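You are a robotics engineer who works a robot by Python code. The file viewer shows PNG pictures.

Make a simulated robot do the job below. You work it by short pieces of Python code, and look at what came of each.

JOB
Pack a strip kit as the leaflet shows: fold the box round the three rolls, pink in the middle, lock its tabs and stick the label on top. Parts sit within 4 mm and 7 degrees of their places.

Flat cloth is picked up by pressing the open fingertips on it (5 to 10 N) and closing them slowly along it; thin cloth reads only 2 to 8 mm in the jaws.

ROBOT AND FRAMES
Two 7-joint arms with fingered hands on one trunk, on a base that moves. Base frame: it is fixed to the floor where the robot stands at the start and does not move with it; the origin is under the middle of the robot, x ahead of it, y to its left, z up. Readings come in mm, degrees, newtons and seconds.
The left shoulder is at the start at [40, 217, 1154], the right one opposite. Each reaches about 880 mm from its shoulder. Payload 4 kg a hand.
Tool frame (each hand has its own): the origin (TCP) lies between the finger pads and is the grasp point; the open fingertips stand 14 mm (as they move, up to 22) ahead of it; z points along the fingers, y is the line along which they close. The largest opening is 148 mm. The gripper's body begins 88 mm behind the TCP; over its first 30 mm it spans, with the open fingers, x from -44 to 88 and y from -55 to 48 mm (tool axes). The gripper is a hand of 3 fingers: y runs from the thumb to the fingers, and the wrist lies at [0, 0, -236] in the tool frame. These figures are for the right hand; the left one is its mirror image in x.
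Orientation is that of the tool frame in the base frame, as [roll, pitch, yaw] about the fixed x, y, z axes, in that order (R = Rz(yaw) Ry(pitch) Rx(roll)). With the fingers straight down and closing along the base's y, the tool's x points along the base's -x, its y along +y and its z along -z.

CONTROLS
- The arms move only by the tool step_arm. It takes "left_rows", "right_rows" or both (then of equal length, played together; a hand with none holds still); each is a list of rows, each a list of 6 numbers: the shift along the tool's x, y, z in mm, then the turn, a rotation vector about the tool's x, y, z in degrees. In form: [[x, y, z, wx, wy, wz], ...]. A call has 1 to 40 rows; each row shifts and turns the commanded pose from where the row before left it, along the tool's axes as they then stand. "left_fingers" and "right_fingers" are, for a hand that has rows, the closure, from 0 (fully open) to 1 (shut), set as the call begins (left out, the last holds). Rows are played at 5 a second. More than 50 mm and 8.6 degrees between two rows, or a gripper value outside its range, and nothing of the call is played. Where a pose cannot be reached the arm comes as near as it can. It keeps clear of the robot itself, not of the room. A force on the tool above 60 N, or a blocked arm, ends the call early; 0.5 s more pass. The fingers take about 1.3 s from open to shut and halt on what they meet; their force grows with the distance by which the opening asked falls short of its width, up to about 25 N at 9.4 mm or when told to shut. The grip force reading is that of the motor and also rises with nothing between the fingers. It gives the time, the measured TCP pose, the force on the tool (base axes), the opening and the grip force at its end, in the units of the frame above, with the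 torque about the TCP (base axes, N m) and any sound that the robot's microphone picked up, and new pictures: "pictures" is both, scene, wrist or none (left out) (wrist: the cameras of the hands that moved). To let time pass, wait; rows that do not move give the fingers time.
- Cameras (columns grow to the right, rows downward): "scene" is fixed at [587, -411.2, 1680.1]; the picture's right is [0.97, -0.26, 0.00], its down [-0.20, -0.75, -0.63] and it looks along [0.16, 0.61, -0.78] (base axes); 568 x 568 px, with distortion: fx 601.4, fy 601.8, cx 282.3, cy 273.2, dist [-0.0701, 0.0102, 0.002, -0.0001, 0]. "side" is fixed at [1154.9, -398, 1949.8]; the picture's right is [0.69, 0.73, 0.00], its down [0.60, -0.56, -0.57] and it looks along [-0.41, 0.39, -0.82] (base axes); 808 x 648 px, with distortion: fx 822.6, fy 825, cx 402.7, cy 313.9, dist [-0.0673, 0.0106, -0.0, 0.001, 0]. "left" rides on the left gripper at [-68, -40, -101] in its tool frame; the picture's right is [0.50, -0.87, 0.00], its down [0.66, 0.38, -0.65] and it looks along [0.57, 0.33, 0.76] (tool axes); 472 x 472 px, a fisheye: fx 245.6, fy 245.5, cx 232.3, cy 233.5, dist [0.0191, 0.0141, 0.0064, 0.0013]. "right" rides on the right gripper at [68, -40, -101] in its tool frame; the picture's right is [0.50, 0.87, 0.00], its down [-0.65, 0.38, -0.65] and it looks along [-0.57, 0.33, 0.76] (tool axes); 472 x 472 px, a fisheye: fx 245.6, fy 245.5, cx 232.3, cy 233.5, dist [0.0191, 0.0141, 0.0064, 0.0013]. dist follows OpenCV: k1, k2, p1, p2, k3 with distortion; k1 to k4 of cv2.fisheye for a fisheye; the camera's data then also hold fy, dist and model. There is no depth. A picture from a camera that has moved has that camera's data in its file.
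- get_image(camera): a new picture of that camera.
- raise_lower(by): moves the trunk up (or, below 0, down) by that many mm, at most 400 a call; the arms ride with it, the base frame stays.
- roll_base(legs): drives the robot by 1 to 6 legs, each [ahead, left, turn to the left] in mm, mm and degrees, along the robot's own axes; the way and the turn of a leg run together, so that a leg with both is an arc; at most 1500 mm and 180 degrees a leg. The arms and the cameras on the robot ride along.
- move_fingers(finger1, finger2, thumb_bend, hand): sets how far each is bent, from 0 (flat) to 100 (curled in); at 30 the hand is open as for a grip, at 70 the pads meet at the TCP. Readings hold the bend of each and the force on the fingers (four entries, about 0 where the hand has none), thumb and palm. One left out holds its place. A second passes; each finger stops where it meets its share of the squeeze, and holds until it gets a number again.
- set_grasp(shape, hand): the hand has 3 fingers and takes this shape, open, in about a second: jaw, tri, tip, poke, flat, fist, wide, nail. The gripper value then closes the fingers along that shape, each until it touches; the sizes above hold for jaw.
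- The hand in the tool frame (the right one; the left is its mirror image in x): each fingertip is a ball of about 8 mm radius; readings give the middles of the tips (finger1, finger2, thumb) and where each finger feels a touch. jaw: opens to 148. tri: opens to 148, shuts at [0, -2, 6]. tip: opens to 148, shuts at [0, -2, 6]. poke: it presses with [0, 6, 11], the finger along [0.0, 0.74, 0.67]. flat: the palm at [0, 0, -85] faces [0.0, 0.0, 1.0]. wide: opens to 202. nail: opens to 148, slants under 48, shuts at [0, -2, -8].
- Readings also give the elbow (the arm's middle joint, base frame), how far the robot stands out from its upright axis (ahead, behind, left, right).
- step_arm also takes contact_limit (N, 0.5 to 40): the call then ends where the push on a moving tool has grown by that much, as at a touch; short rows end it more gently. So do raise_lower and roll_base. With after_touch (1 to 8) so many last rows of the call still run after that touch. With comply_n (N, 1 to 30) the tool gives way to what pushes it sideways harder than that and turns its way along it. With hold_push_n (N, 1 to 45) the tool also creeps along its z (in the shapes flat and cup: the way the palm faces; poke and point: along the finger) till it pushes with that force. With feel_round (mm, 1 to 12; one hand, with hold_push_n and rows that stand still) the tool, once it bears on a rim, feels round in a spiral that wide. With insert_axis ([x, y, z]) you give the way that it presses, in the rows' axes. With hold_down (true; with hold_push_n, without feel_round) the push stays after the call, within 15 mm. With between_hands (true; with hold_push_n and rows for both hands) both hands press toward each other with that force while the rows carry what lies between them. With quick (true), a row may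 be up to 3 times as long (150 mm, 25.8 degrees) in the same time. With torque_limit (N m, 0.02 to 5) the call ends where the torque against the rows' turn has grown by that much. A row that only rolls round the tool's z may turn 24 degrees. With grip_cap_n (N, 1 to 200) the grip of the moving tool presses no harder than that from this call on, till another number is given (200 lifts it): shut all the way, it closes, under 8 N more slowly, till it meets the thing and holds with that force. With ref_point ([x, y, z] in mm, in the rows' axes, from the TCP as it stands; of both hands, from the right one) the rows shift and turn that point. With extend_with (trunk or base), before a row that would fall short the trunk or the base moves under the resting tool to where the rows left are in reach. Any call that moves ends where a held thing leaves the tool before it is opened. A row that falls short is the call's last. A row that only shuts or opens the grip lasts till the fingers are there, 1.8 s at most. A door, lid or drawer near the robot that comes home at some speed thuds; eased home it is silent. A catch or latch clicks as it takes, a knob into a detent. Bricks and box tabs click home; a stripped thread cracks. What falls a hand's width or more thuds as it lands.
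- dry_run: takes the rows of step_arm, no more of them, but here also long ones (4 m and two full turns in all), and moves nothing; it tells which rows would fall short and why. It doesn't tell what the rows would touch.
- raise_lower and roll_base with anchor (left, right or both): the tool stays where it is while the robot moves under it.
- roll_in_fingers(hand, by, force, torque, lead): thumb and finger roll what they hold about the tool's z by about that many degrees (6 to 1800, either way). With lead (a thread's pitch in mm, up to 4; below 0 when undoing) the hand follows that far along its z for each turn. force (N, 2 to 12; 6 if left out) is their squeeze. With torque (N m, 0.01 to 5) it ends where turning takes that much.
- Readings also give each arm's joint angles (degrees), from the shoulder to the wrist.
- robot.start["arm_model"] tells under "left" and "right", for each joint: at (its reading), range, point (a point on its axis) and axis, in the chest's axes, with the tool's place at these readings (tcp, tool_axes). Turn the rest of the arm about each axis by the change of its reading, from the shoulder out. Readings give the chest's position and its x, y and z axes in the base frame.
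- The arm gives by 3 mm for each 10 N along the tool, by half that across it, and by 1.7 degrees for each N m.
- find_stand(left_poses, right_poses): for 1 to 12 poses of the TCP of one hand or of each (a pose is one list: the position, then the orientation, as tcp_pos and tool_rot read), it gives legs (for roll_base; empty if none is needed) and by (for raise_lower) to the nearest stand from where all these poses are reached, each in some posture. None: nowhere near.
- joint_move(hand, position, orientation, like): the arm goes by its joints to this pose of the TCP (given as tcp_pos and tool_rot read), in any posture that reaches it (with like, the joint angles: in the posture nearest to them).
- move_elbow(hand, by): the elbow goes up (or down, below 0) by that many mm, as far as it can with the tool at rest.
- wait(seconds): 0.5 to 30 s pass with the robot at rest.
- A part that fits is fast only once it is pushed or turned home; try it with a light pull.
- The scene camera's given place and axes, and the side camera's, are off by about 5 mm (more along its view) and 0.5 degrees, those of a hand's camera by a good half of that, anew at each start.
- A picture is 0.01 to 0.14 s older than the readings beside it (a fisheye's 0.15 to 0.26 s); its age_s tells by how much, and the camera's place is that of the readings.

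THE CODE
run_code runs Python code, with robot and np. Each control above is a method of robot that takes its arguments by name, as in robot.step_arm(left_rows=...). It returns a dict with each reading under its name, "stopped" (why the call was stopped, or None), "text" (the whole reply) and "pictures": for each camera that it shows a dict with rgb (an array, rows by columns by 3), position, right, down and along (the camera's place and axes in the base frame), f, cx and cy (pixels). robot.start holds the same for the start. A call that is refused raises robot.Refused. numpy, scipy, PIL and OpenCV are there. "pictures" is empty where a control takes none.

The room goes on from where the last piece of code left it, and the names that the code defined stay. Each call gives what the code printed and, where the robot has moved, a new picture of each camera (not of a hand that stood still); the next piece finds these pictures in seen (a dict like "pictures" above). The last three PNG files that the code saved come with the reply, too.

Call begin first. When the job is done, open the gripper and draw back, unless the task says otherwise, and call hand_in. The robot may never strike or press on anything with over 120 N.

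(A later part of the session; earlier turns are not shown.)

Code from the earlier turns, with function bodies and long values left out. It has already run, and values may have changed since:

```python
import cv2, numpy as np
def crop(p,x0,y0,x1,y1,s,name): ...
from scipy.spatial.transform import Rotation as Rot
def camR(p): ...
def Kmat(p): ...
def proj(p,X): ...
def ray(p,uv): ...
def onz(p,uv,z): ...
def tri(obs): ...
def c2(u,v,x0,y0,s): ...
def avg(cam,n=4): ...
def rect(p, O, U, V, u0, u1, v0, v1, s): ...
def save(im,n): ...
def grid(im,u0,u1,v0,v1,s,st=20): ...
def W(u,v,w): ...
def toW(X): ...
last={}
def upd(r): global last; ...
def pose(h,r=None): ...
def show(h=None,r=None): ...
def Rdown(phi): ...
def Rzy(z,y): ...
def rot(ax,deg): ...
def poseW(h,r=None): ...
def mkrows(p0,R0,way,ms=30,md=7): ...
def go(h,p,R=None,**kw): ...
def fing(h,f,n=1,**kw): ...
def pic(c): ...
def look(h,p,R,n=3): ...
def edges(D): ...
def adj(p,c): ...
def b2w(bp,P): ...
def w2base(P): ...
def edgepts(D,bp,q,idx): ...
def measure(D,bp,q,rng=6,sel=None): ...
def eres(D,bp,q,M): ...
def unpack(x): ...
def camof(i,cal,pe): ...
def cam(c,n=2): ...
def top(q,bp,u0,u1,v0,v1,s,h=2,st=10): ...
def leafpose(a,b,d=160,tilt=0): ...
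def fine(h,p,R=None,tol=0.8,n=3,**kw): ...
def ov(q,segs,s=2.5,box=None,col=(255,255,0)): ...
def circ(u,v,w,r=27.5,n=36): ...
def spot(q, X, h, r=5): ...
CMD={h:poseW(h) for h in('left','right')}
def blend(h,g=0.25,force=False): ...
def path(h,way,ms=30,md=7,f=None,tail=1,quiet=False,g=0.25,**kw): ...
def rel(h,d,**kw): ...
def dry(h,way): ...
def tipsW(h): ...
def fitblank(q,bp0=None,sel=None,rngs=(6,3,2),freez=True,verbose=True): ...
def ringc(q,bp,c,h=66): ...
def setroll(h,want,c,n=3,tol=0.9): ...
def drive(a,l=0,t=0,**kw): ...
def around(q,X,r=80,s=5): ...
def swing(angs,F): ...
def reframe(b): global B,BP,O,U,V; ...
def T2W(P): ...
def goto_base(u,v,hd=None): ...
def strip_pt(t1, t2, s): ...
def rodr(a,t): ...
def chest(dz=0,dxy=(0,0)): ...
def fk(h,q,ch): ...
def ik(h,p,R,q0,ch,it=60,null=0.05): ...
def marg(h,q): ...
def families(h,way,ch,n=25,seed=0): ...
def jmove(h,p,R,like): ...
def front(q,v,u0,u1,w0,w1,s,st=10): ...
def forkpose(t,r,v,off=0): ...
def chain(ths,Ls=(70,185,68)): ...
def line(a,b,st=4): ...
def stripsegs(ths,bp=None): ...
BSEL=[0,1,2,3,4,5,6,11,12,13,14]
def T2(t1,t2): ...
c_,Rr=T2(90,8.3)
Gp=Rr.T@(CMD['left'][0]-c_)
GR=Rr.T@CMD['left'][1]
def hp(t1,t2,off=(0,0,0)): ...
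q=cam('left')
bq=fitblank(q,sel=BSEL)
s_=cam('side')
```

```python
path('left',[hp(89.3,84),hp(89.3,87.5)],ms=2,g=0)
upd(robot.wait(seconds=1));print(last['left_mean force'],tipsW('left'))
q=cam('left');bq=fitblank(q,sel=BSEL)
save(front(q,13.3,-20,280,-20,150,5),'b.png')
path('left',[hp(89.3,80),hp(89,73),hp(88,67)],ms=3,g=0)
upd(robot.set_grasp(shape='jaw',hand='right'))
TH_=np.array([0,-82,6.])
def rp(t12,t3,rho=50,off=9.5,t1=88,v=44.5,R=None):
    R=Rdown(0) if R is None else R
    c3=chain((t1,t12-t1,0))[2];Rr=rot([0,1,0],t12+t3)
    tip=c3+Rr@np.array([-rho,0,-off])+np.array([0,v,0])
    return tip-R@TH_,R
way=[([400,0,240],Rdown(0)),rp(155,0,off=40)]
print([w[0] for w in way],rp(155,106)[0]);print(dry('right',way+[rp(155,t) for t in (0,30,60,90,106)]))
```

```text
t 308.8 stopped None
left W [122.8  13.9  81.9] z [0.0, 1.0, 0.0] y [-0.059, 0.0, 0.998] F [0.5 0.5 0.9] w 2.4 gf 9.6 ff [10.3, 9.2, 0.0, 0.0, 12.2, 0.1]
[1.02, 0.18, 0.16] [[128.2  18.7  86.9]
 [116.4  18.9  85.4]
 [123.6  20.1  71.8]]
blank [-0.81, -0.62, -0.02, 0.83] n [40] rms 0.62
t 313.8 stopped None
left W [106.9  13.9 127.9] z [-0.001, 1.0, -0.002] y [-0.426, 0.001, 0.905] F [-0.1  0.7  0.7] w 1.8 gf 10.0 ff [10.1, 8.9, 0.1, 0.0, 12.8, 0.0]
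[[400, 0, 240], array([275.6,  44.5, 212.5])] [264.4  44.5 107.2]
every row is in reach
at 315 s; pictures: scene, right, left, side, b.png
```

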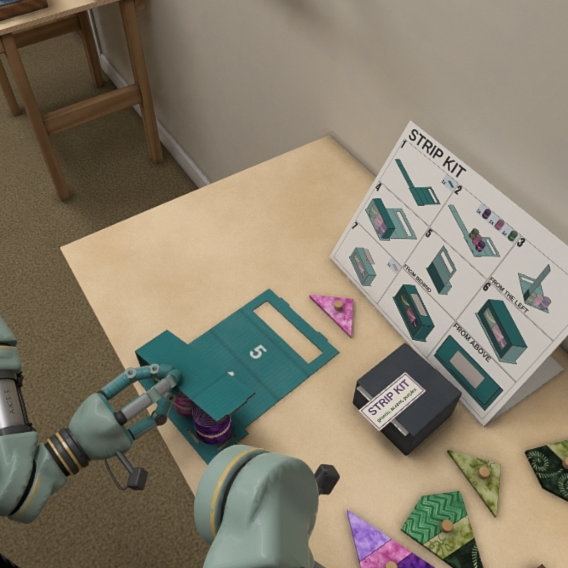

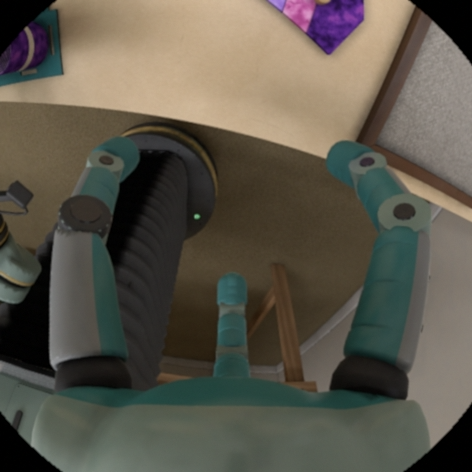

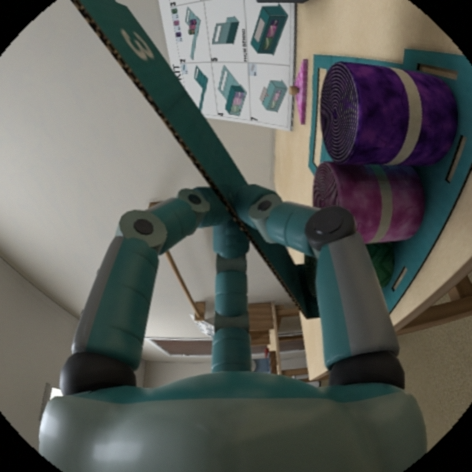

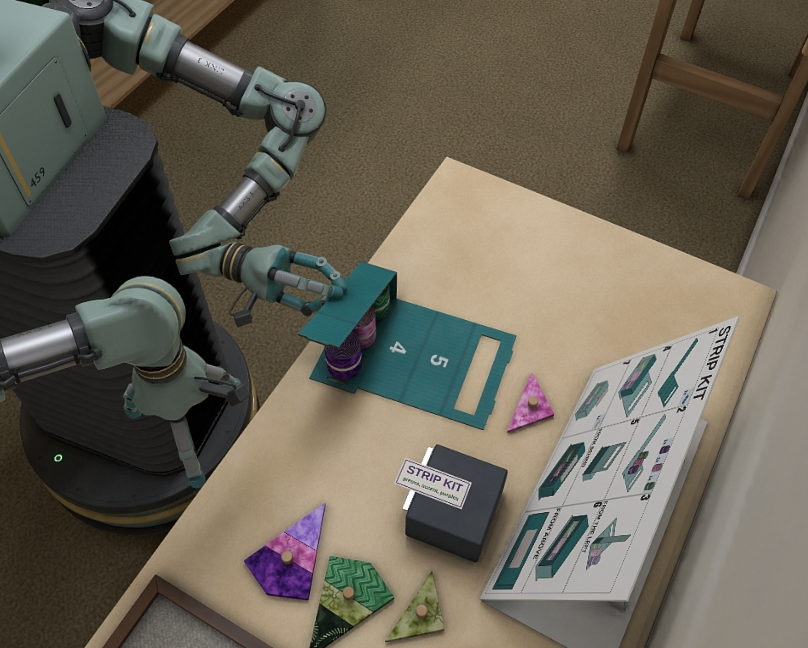

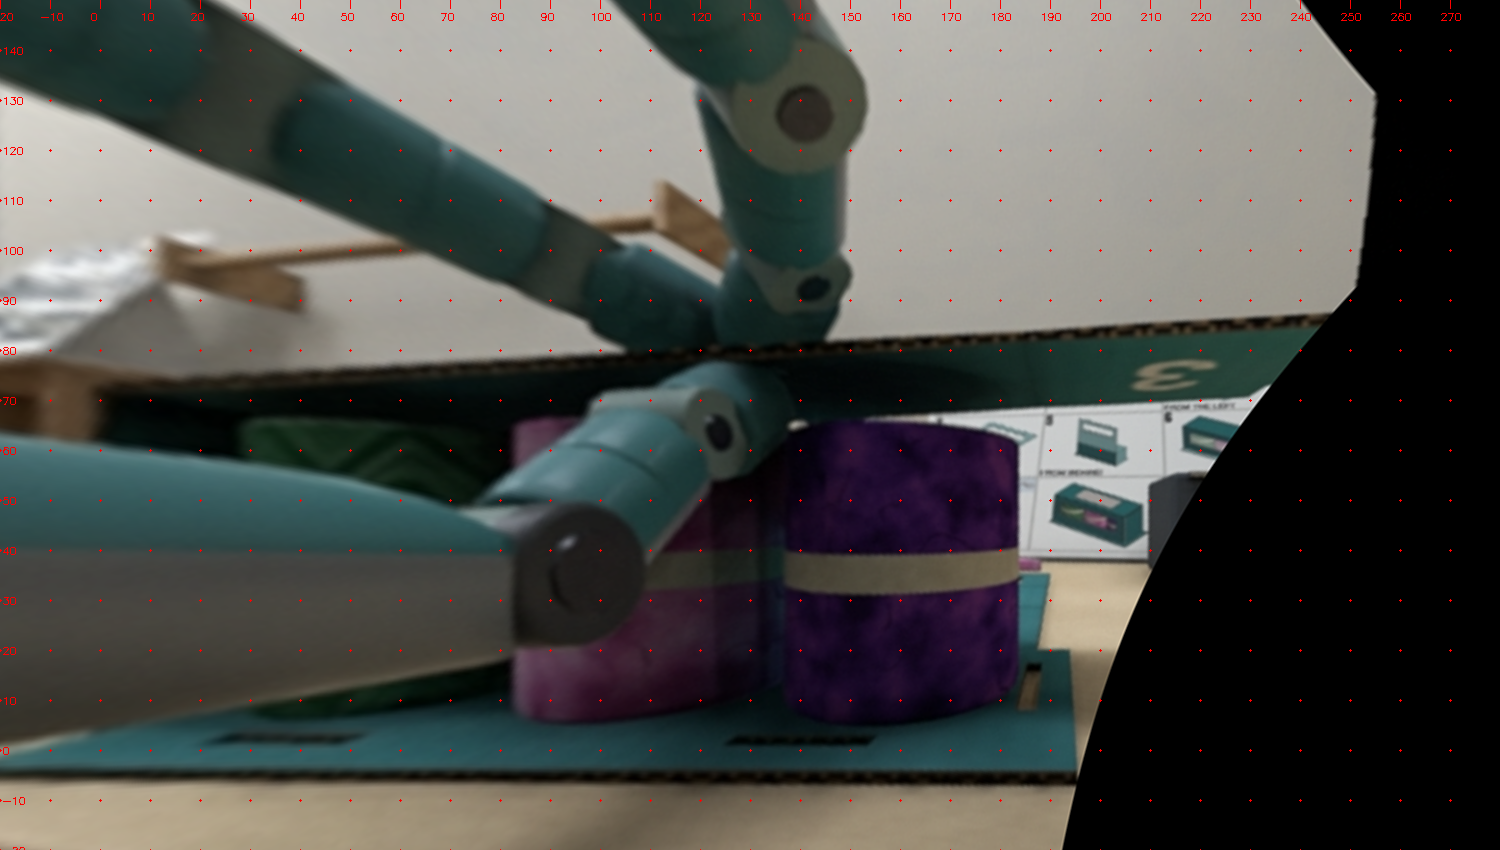

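```python
print(last['right_fingertips'],last['right_grip_width'])
fing('right',0.0,n=3);print(last['right_fingertips'])
path('right',way)
upd(robot.wait(seconds=0.6));print(tipsW('right'))
q=cam('left');bq=fitblank(q,sel=BSEL)
save(front(q,44,-20,280,-20,260,4),'b.png')
```

```text
[[68.8, 40.7, 6.4], [-69.0, 40.4, 6.8], [-0.1, -78.4, 7.0]] 146.7
[[70.9, 41.5, 5.6], [-71.1, 41.8, 6.0], [0.2, -82.2, 5.4]]
t 318.0 stopped None
right W [277.8  47.  212.9] z [-0.002, 0.002, -1.0] y [1.0, -0.0, -0.002] F [-0.9  0.   0.7] w 145.7 gf 0.1 ff [0.1, 0.0, 0.0, 0.0, 0.0, 0.0]
[[319.1 118.  207.4]
 [319.4 -24.  206.7]
 [195.4  47.3 207.6]]
blank [-0.82, -1.84, 0.13, 0.07] n [87] rms 0.15
at 319 s; pictures: scene, right, side, b.png
```

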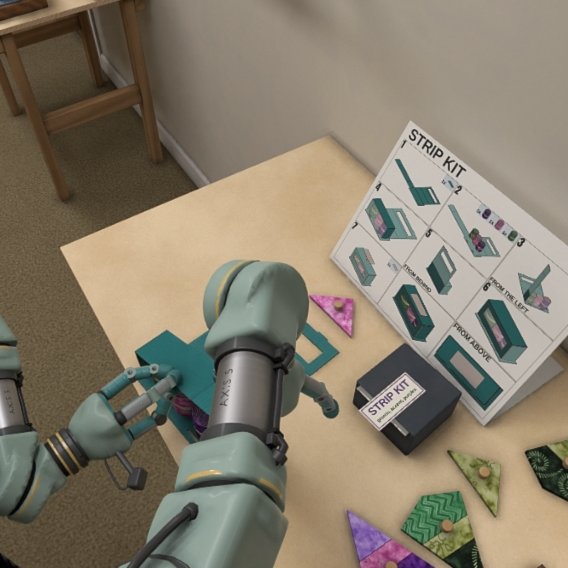

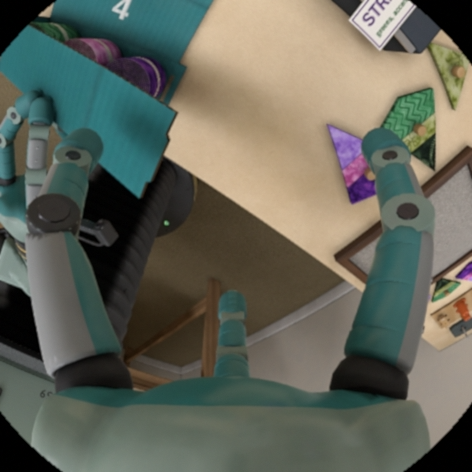

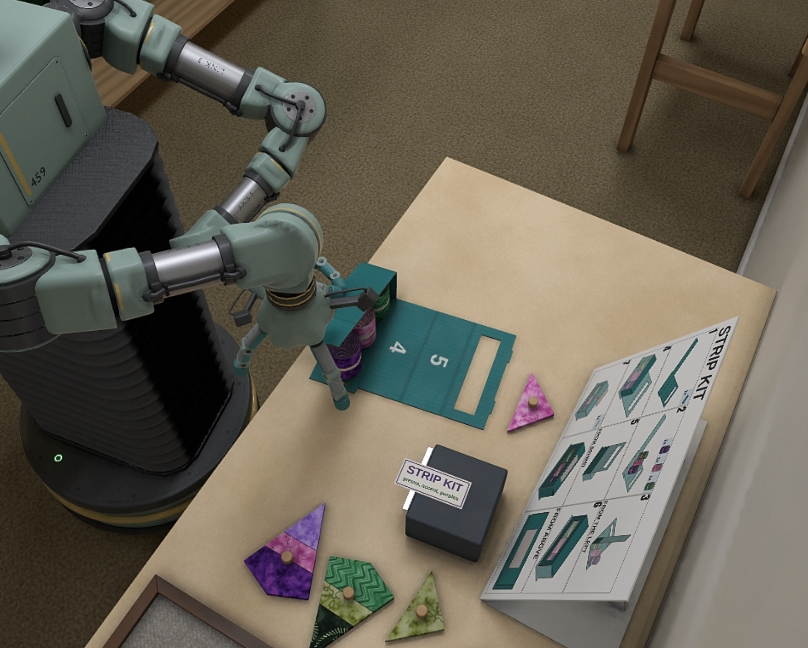

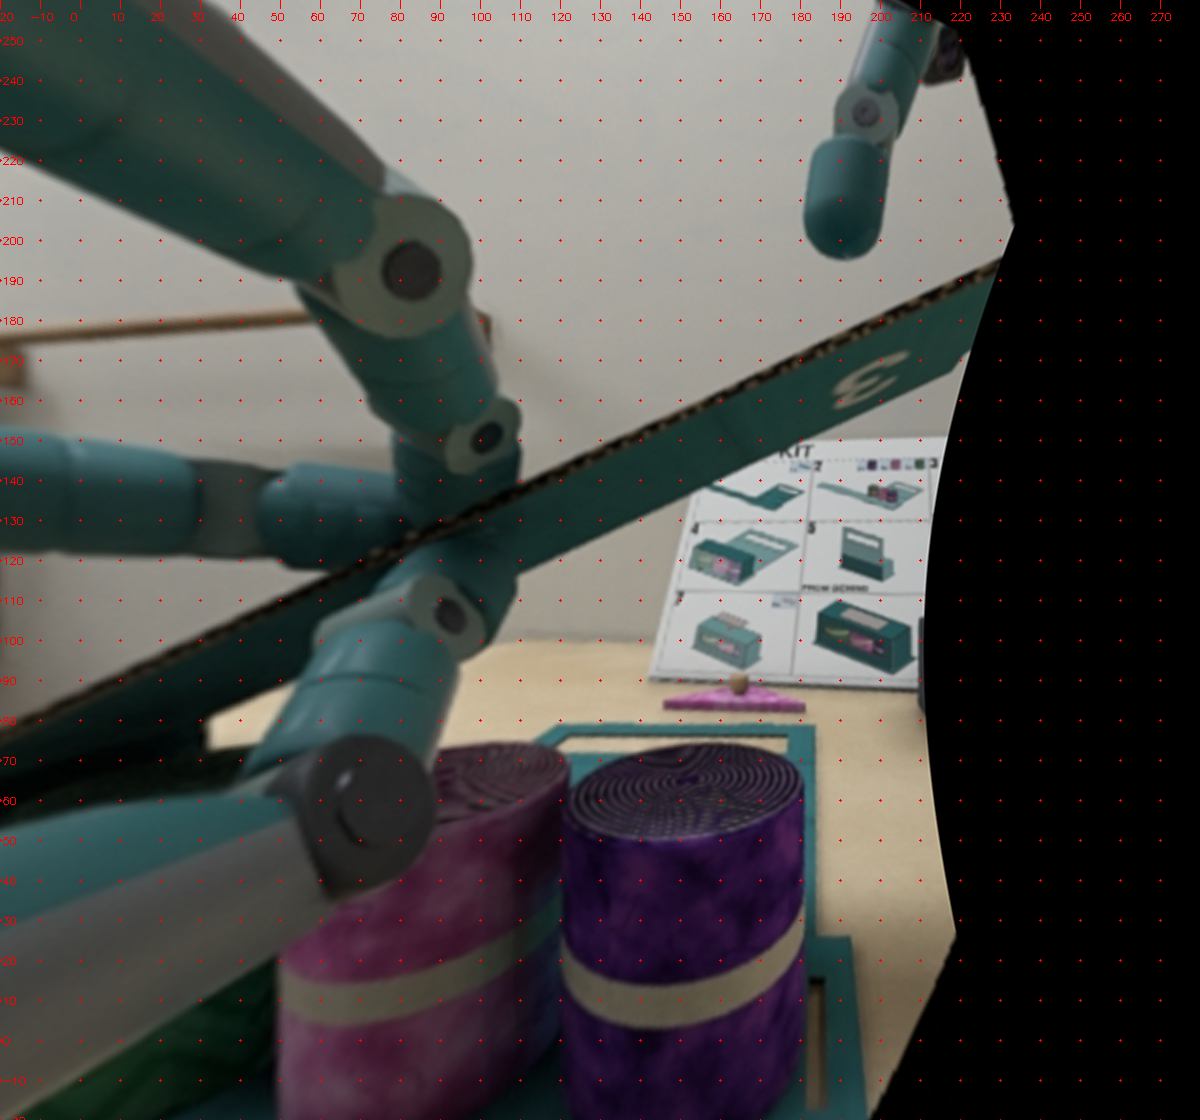

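```python
path('right',[rp(155,0,off=12)],ms=6,g=0,quiet=True)
path('right',[rp(155,t,off=11) for t in range(5,61,5)],ms=3,g=0)
upd(robot.wait(seconds=0.8));show();print(last['right_mean force'],last['left_mean force'])
q=cam('left');bq=fitblank(q,sel=BSEL)
save(front(q,13.3,-20,260,-20,220,5),'b.png')
```

```text
t 325.1 stopped None
right W [294.6  44.8 136.2] z [-0.003, 0.002, -1.0] y [1.0, -0.0, -0.003] F [ 0.3  0.3 -0.2] w 147.5 gf 0.1 ff [0.1, 0.0, 0.0, 0.0, 0.6, 0.1]
t 325.9 stopped None
left W [107.   13.7 127.9] z [-0.001, 1.0, -0.002] y [-0.426, 0.001, 0.905] F [0.7 0.4 0.5] w 2.6 gf 10.0 ff [0.0, 0.1, 0.1, 0.1, 10.1, 0.0]
right W [294.6  44.8 136.1] z [-0.003, 0.002, -1.0] y [1.0, -0.0, -0.003] F [-0.2  0.5  0.6] w 146.9 gf 0.1 ff [0.1, 0.0, 0.0, 0.0, 0.6, 0.1]
[0.4, -0.23, 0.66] [0.38, 0.16, -0.02]
blank [-0.78, -2.91, 0.37, 0.17] n [85] rms 0.14
at 326 s; pictures: scene, right, side, b.png
```

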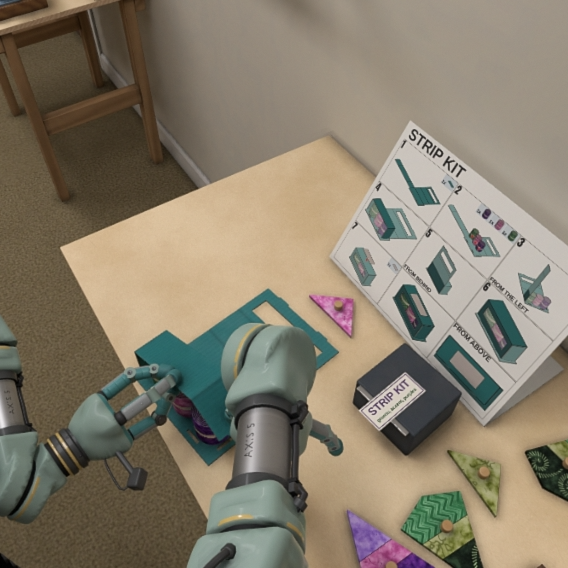

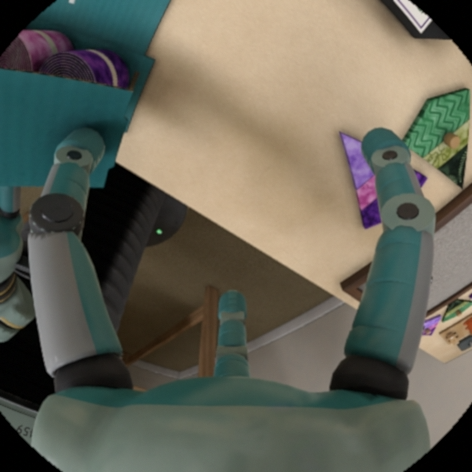

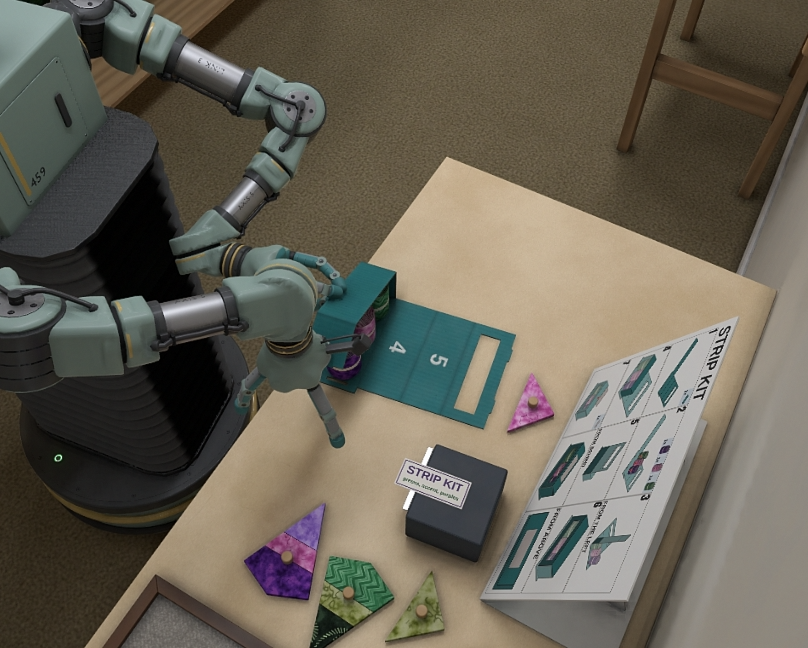

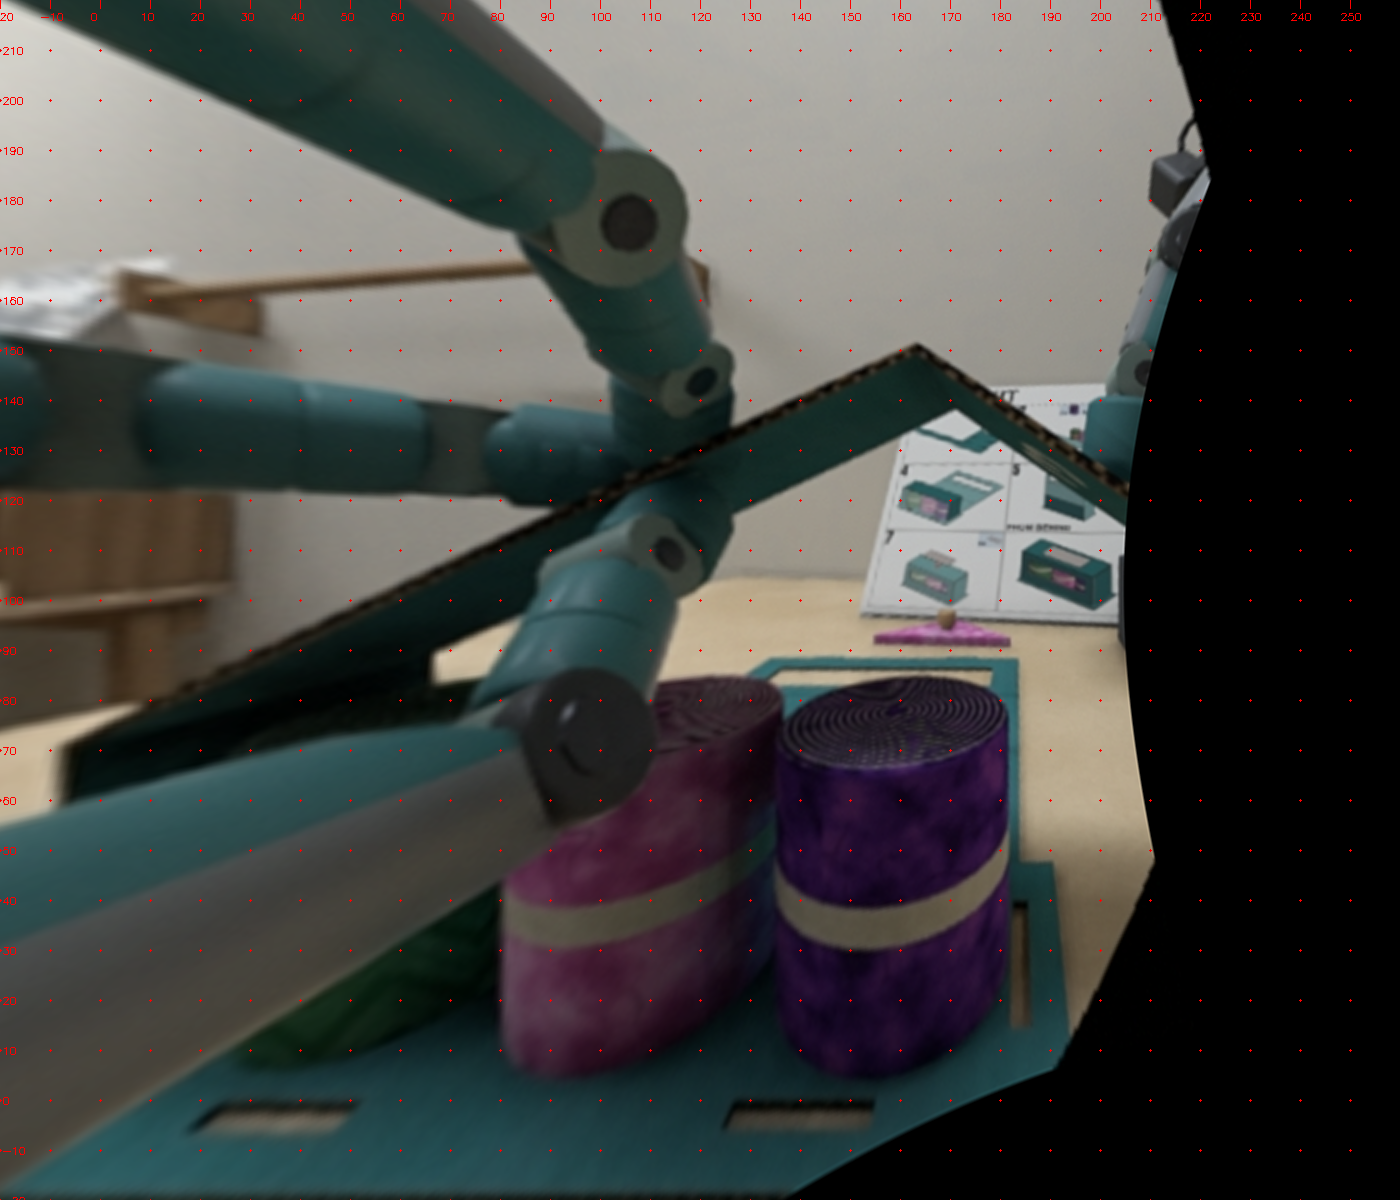

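```python
path('right',[rp(155,t,off=11) for t in range(65,101,5)],ms=3,g=0)
upd(robot.wait(seconds=0.8));show();print(last['right_mean force'],last['left_mean force'])
q=cam('left');bq=fitblank(q,sel=BSEL);a=front(q,13.3+bq[1],90,230,40,170,5)
path('right',[rp(155,t,off=11) for t in range(95,64,-5)],ms=4,g=0)
upd(robot.wait(seconds=1.5));show()
q=cam('left');bq=fitblank(q,sel=BSEL);b_=front(q,13.3+bq[1],90,230,40,170,5)
save(np.hstack([a,b_]),'b.png');fitblank([cam('side')],sel=BSEL)
```

```text
t 329.6 stopped None
right W [272.1  44.7 110.2] z [-0.002, 0.002, -1.0] y [1.0, -0.0, -0.002] F [0.3 0.1 0.2] w 146.6 gf 0.1 ff [0.1, 0.0, 0.0, 0.0, 0.5, 0.1]
t 330.4 stopped None
left W [106.7  13.7 128. ] z [-0.001, 1.0, -0.002] y [-0.426, 0.001, 0.905] F [-0.7  0.4 -0.7] w 2.4 gf 10.0 ff [0.0, 0.1, 0.1, 0.1, 10.0, 0.0]
right W [272.   44.6 110.2] z [-0.002, 0.002, -1.0] y [1.0, -0.0, -0.002] F [-0.4  0.2  0.7] w 147.8 gf 0.1 ff [0.0, 0.0, 0.0, 0.0, 0.4, 0.1]
[0.18, -0.24, 0.69] [-0.48, 0.37, -0.1]
blank [-0.78, -2.89, 0.35, 0.21] n [86] rms 0.13
t 333.8 stopped None
right W [293.4  43.8 131.1] z [-0.002, 0.002, -1.0] y [1.0, -0.0, -0.002] F [ 0.1  0.4 -0.4] w 146.6 gf 0.0 ff [0.0, 0.1, 0.0, 0.0, 0.1, 0.0]
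t 335.3 stopped None
left W [107.   13.7 128. ] z [-0.001, 1.0, -0.002] y [-0.426, 0.001, 0.905] F [ 0.1 -0.  -0.1] w 2.4 gf 10.1 ff [0.1, 0.0, 0.0, 0.0, 9.7, 0.0]
right W [293.5  43.8 130.8] z [-0.002, 0.002, -1.0] y [1.0, -0.0, -0.002] F [-0.4 -0.4 -0.3] w 146.6 gf 0.0 ff [0.0, 0.0, 0.0, 0.0, 0.1, 0.1]
blank [-0.73, -2.91, 0.36, 0.15] n [86] rms 0.14
blank [0.53, -1.34, 0.09, 0.69] n [123] rms 0.13
at 335 s; pictures: scene, right, side, b.png
```

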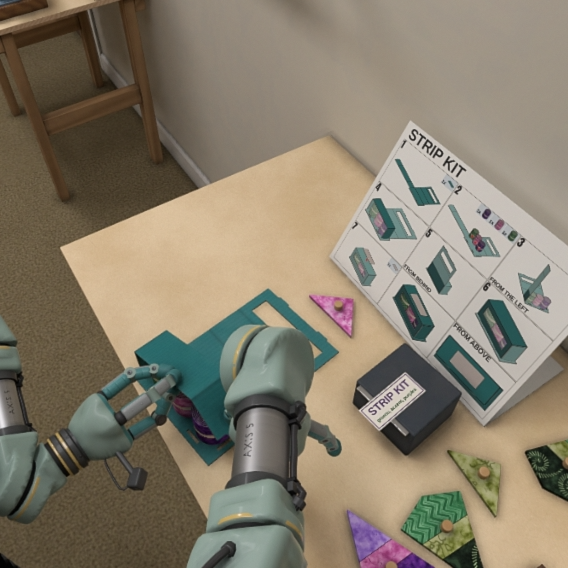

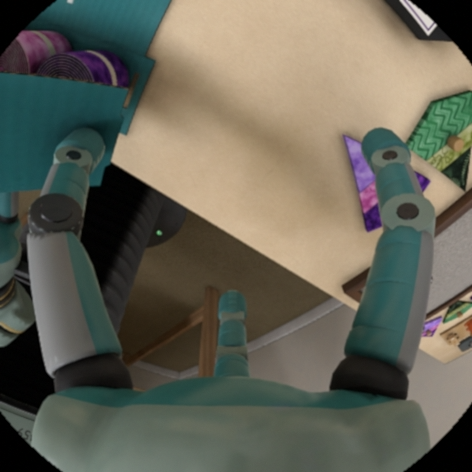

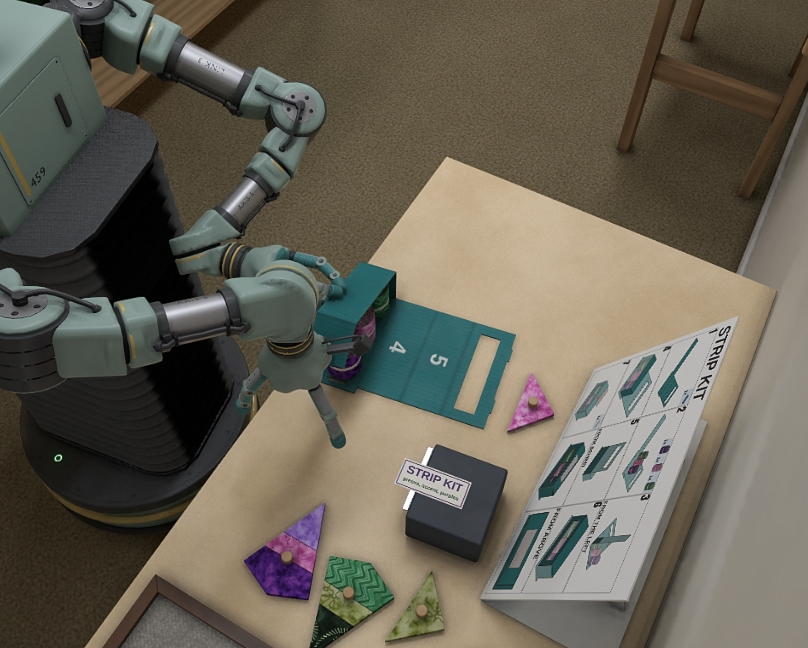

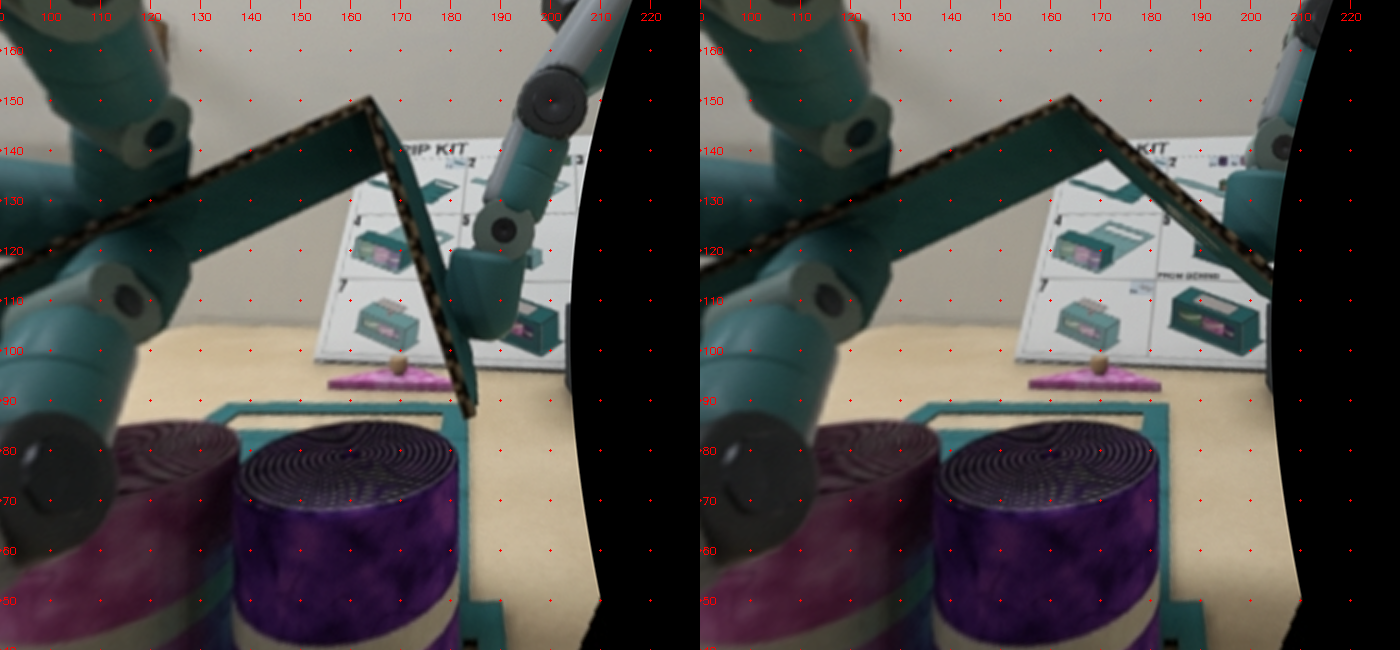

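```python
def path2(wl,wr,ms=4,md=3,tail=1,**kw):
    L=[];Rr=[];(pl,Rl),(pr,R_r)=CMD['left'],CMD['right']
    for (a,Ra),(b_,Rb) in zip(wl,wr):
        n=max(len(mkrows(pl,Rl,[(a,Ra)],ms,md)),len(mkrows(pr,R_r,[(b_,Rb)],ms,md)))
        def sub(p0,R0,p1,R1):
            rv=Rot.from_matrix(R0.T@R1).as_rotvec()
            return mkrows(p0,R0,[(p0+(np.array(p1)-p0)*(i+1)/n,R0@Rot.from_rotvec(rv*(i+1)/n).as_matrix()) for i in range(n)],1e3,1e3)
        L+=sub(pl,Rl,a,Ra);Rr+=sub(pr,R_r,b_,Rb);pl,Rl,pr,R_r=np.array(a,float),Ra,np.array(b_,float),Rb
    L+=[[0.]*6]*tail;Rr+=[[0.]*6]*tail
    while L:
        r=upd(robot.step_arm(left_rows=L[:40],right_rows=Rr[:40],**kw));L=L[40:];Rr=Rr[40:]
        if r['stopped']: break
    CMD['left']=(pl,Rl);CMD['right']=(pr,R_r)
    for h in CMD: blend(h,0,force=bool(r['stopped']))
    show();return r
def both(t1,t12,ut,rho=46):
    c3=chain((t1,t12-t1,0))[2];tot=270-np.degrees(np.arcsin((ut-c3[0])/71))
    return hp(t1,t12-t1),rp(t12,tot-t12,rho=rho,off=11,t1=t1)
seq=[both(88,155,205),both(88,155,195),both(88.5,160,192),both(89,165,190),both(89,170,189),both(89.3,174,188)]
path2([s[0] for s in seq],[s[1] for s in seq])
upd(robot.wait(seconds=0.8));print(tipsW('left'))
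q=cam('left');bq=fitblank(q,sel=BSEL);save(front(q,13.3+bq[1],80,230,-15,110,8,5),'b.png');b=fitblank([cam('side'),cam('right')],sel=BSEL)
```

```text
t 340.8 stopped None
left W [122.   14.1  87.2] z [0.002, 1.0, 0.0] y [-0.108, 0.0, 0.994] F [ 0.1  0.8 -0.3] w 2.6 gf 9.9 ff [0.1, 0.1, 0.0, 0.0, 9.6, 0.1]
right W [279.1  43.6  51.6] z [-0.002, 0.002, -1.0] y [1.0, -0.0, -0.002] F [ 0.8 -0.3  0.4] w 147.3 gf 0.0 ff [0.0, 0.0, 0.0, 0.1, 0.3, 0.0]
[[126.9  18.6  93. ]
 [117.2  18.3  91.9]
 [123.1  19.9  78.7]]
blank [-0.28, 0.56, -0.61, -0.93] n [15] rms 0.51
blank [-0.12, -1.42, 0.04, -0.51] n [125, 13] rms 0.13
at 342 s; pictures: scene, right, left, side, b.png
```

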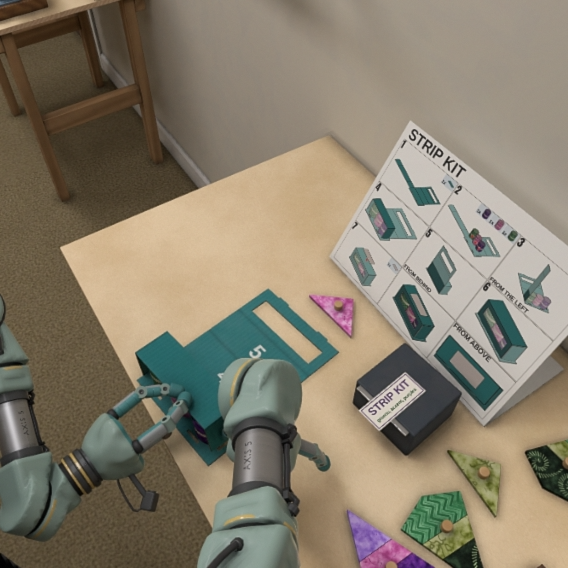

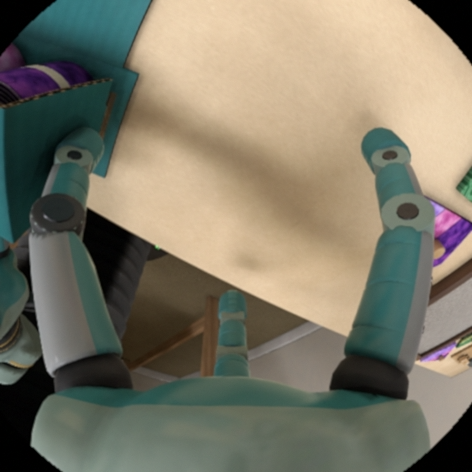

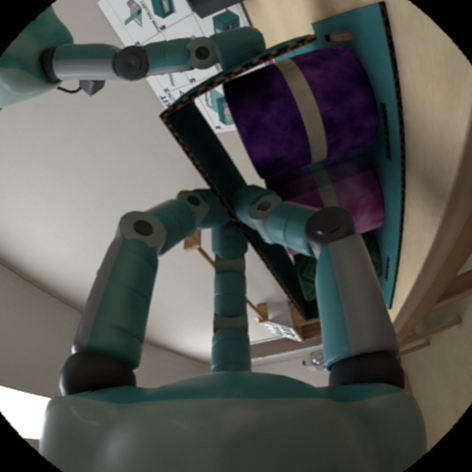

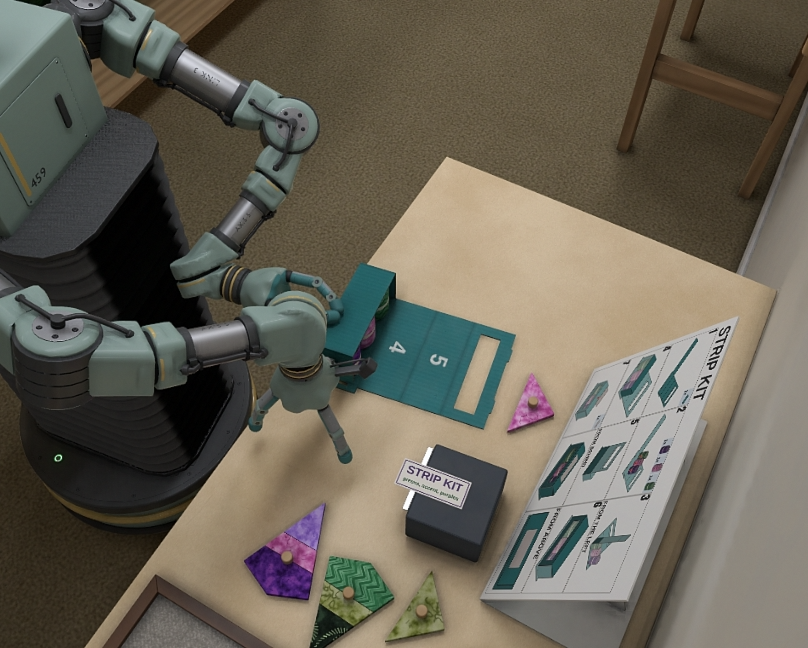

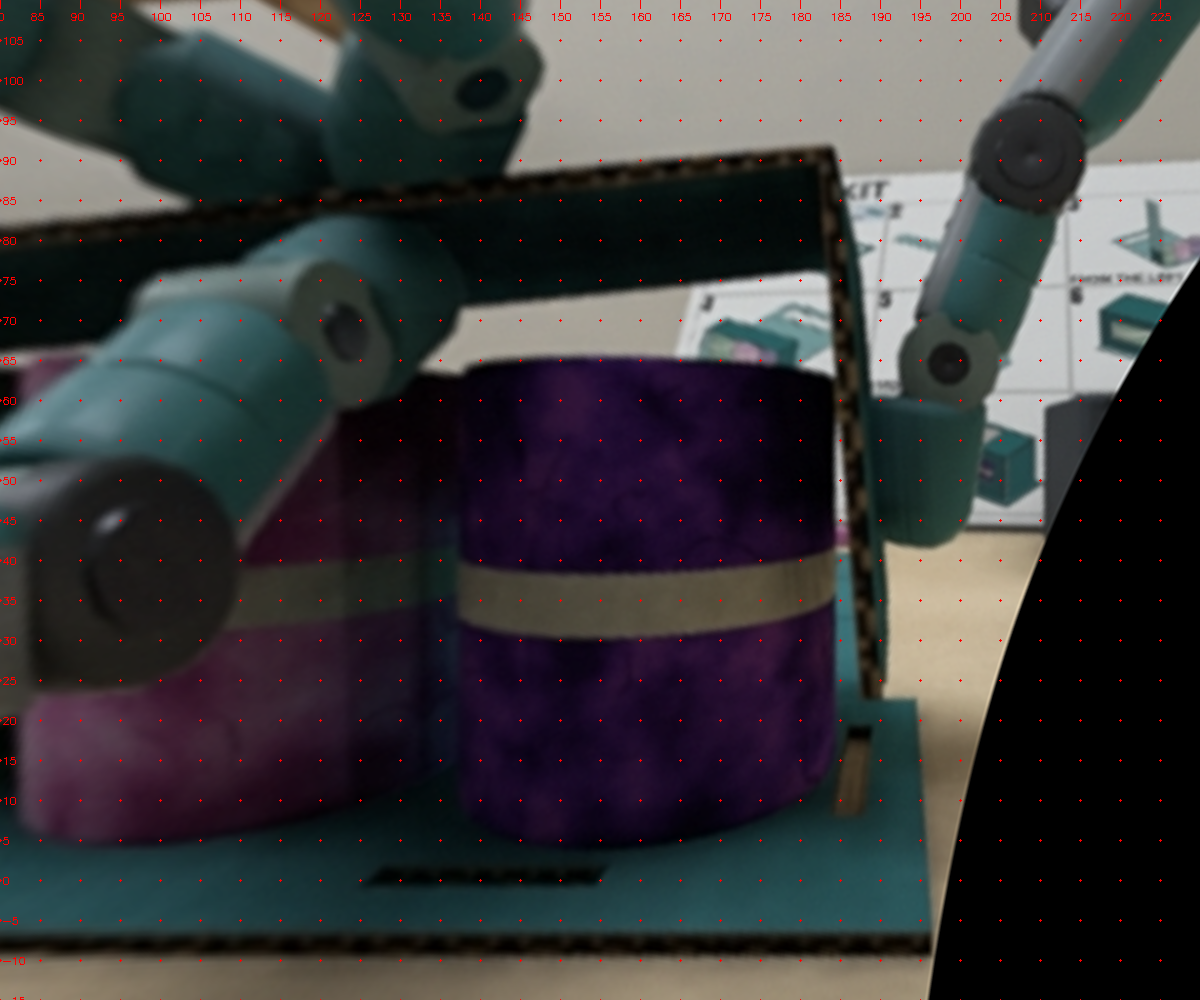

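```python
seq=[both(89.5,176,186.5),both(89.8,177.7,185)]
path2([s[0] for s in seq],[s[1] for s in seq],ms=2)
upd(robot.wait(seconds=0.8));print(tipsW('left'),tipsW('right')[2],last['left_mean force'],last['right_mean force'])
q=cam('left',4);save(front(q,28,130,215,-15,90,12,5),'b.png');b=fitblank([cam('side')],sel=BSEL)
q=cam('right',4);save(around(q,[185,50,10],70,7),'a.png')
```

```text
t 343.4 stopped None
left W [123.3  14.6  79.3] z [0.002, 1.0, 0.0] y [-0.047, 0.0, 0.999] F [-0.3  0.1 -0.4] w 2.6 gf 10.0 ff [0.0, 0.0, 0.1, 0.0, 9.8, 0.1]
right W [278.   45.1  37.7] z [-0.002, 0.002, -1.0] y [1.0, -0.0, -0.002] F [ 0.4 -0.4 -0.6] w 147.3 gf 0.0 ff [0.1, 0.1, 0.1, 0.0, 0.3, 0.0]
[[128.5  19.2  84.9]
 [118.7  18.9  84.5]
 [123.9  20.5  70.9]] [196.5  44.9  31.6] [-0.65, 0.18, 0.03] [0.3, -0.42, 0.03]
blank [0.73, -1.38, 0.18, 0.53] n [125] rms 0.13
at 344 s; pictures: scene, right, left, side, b.png, a.png
```

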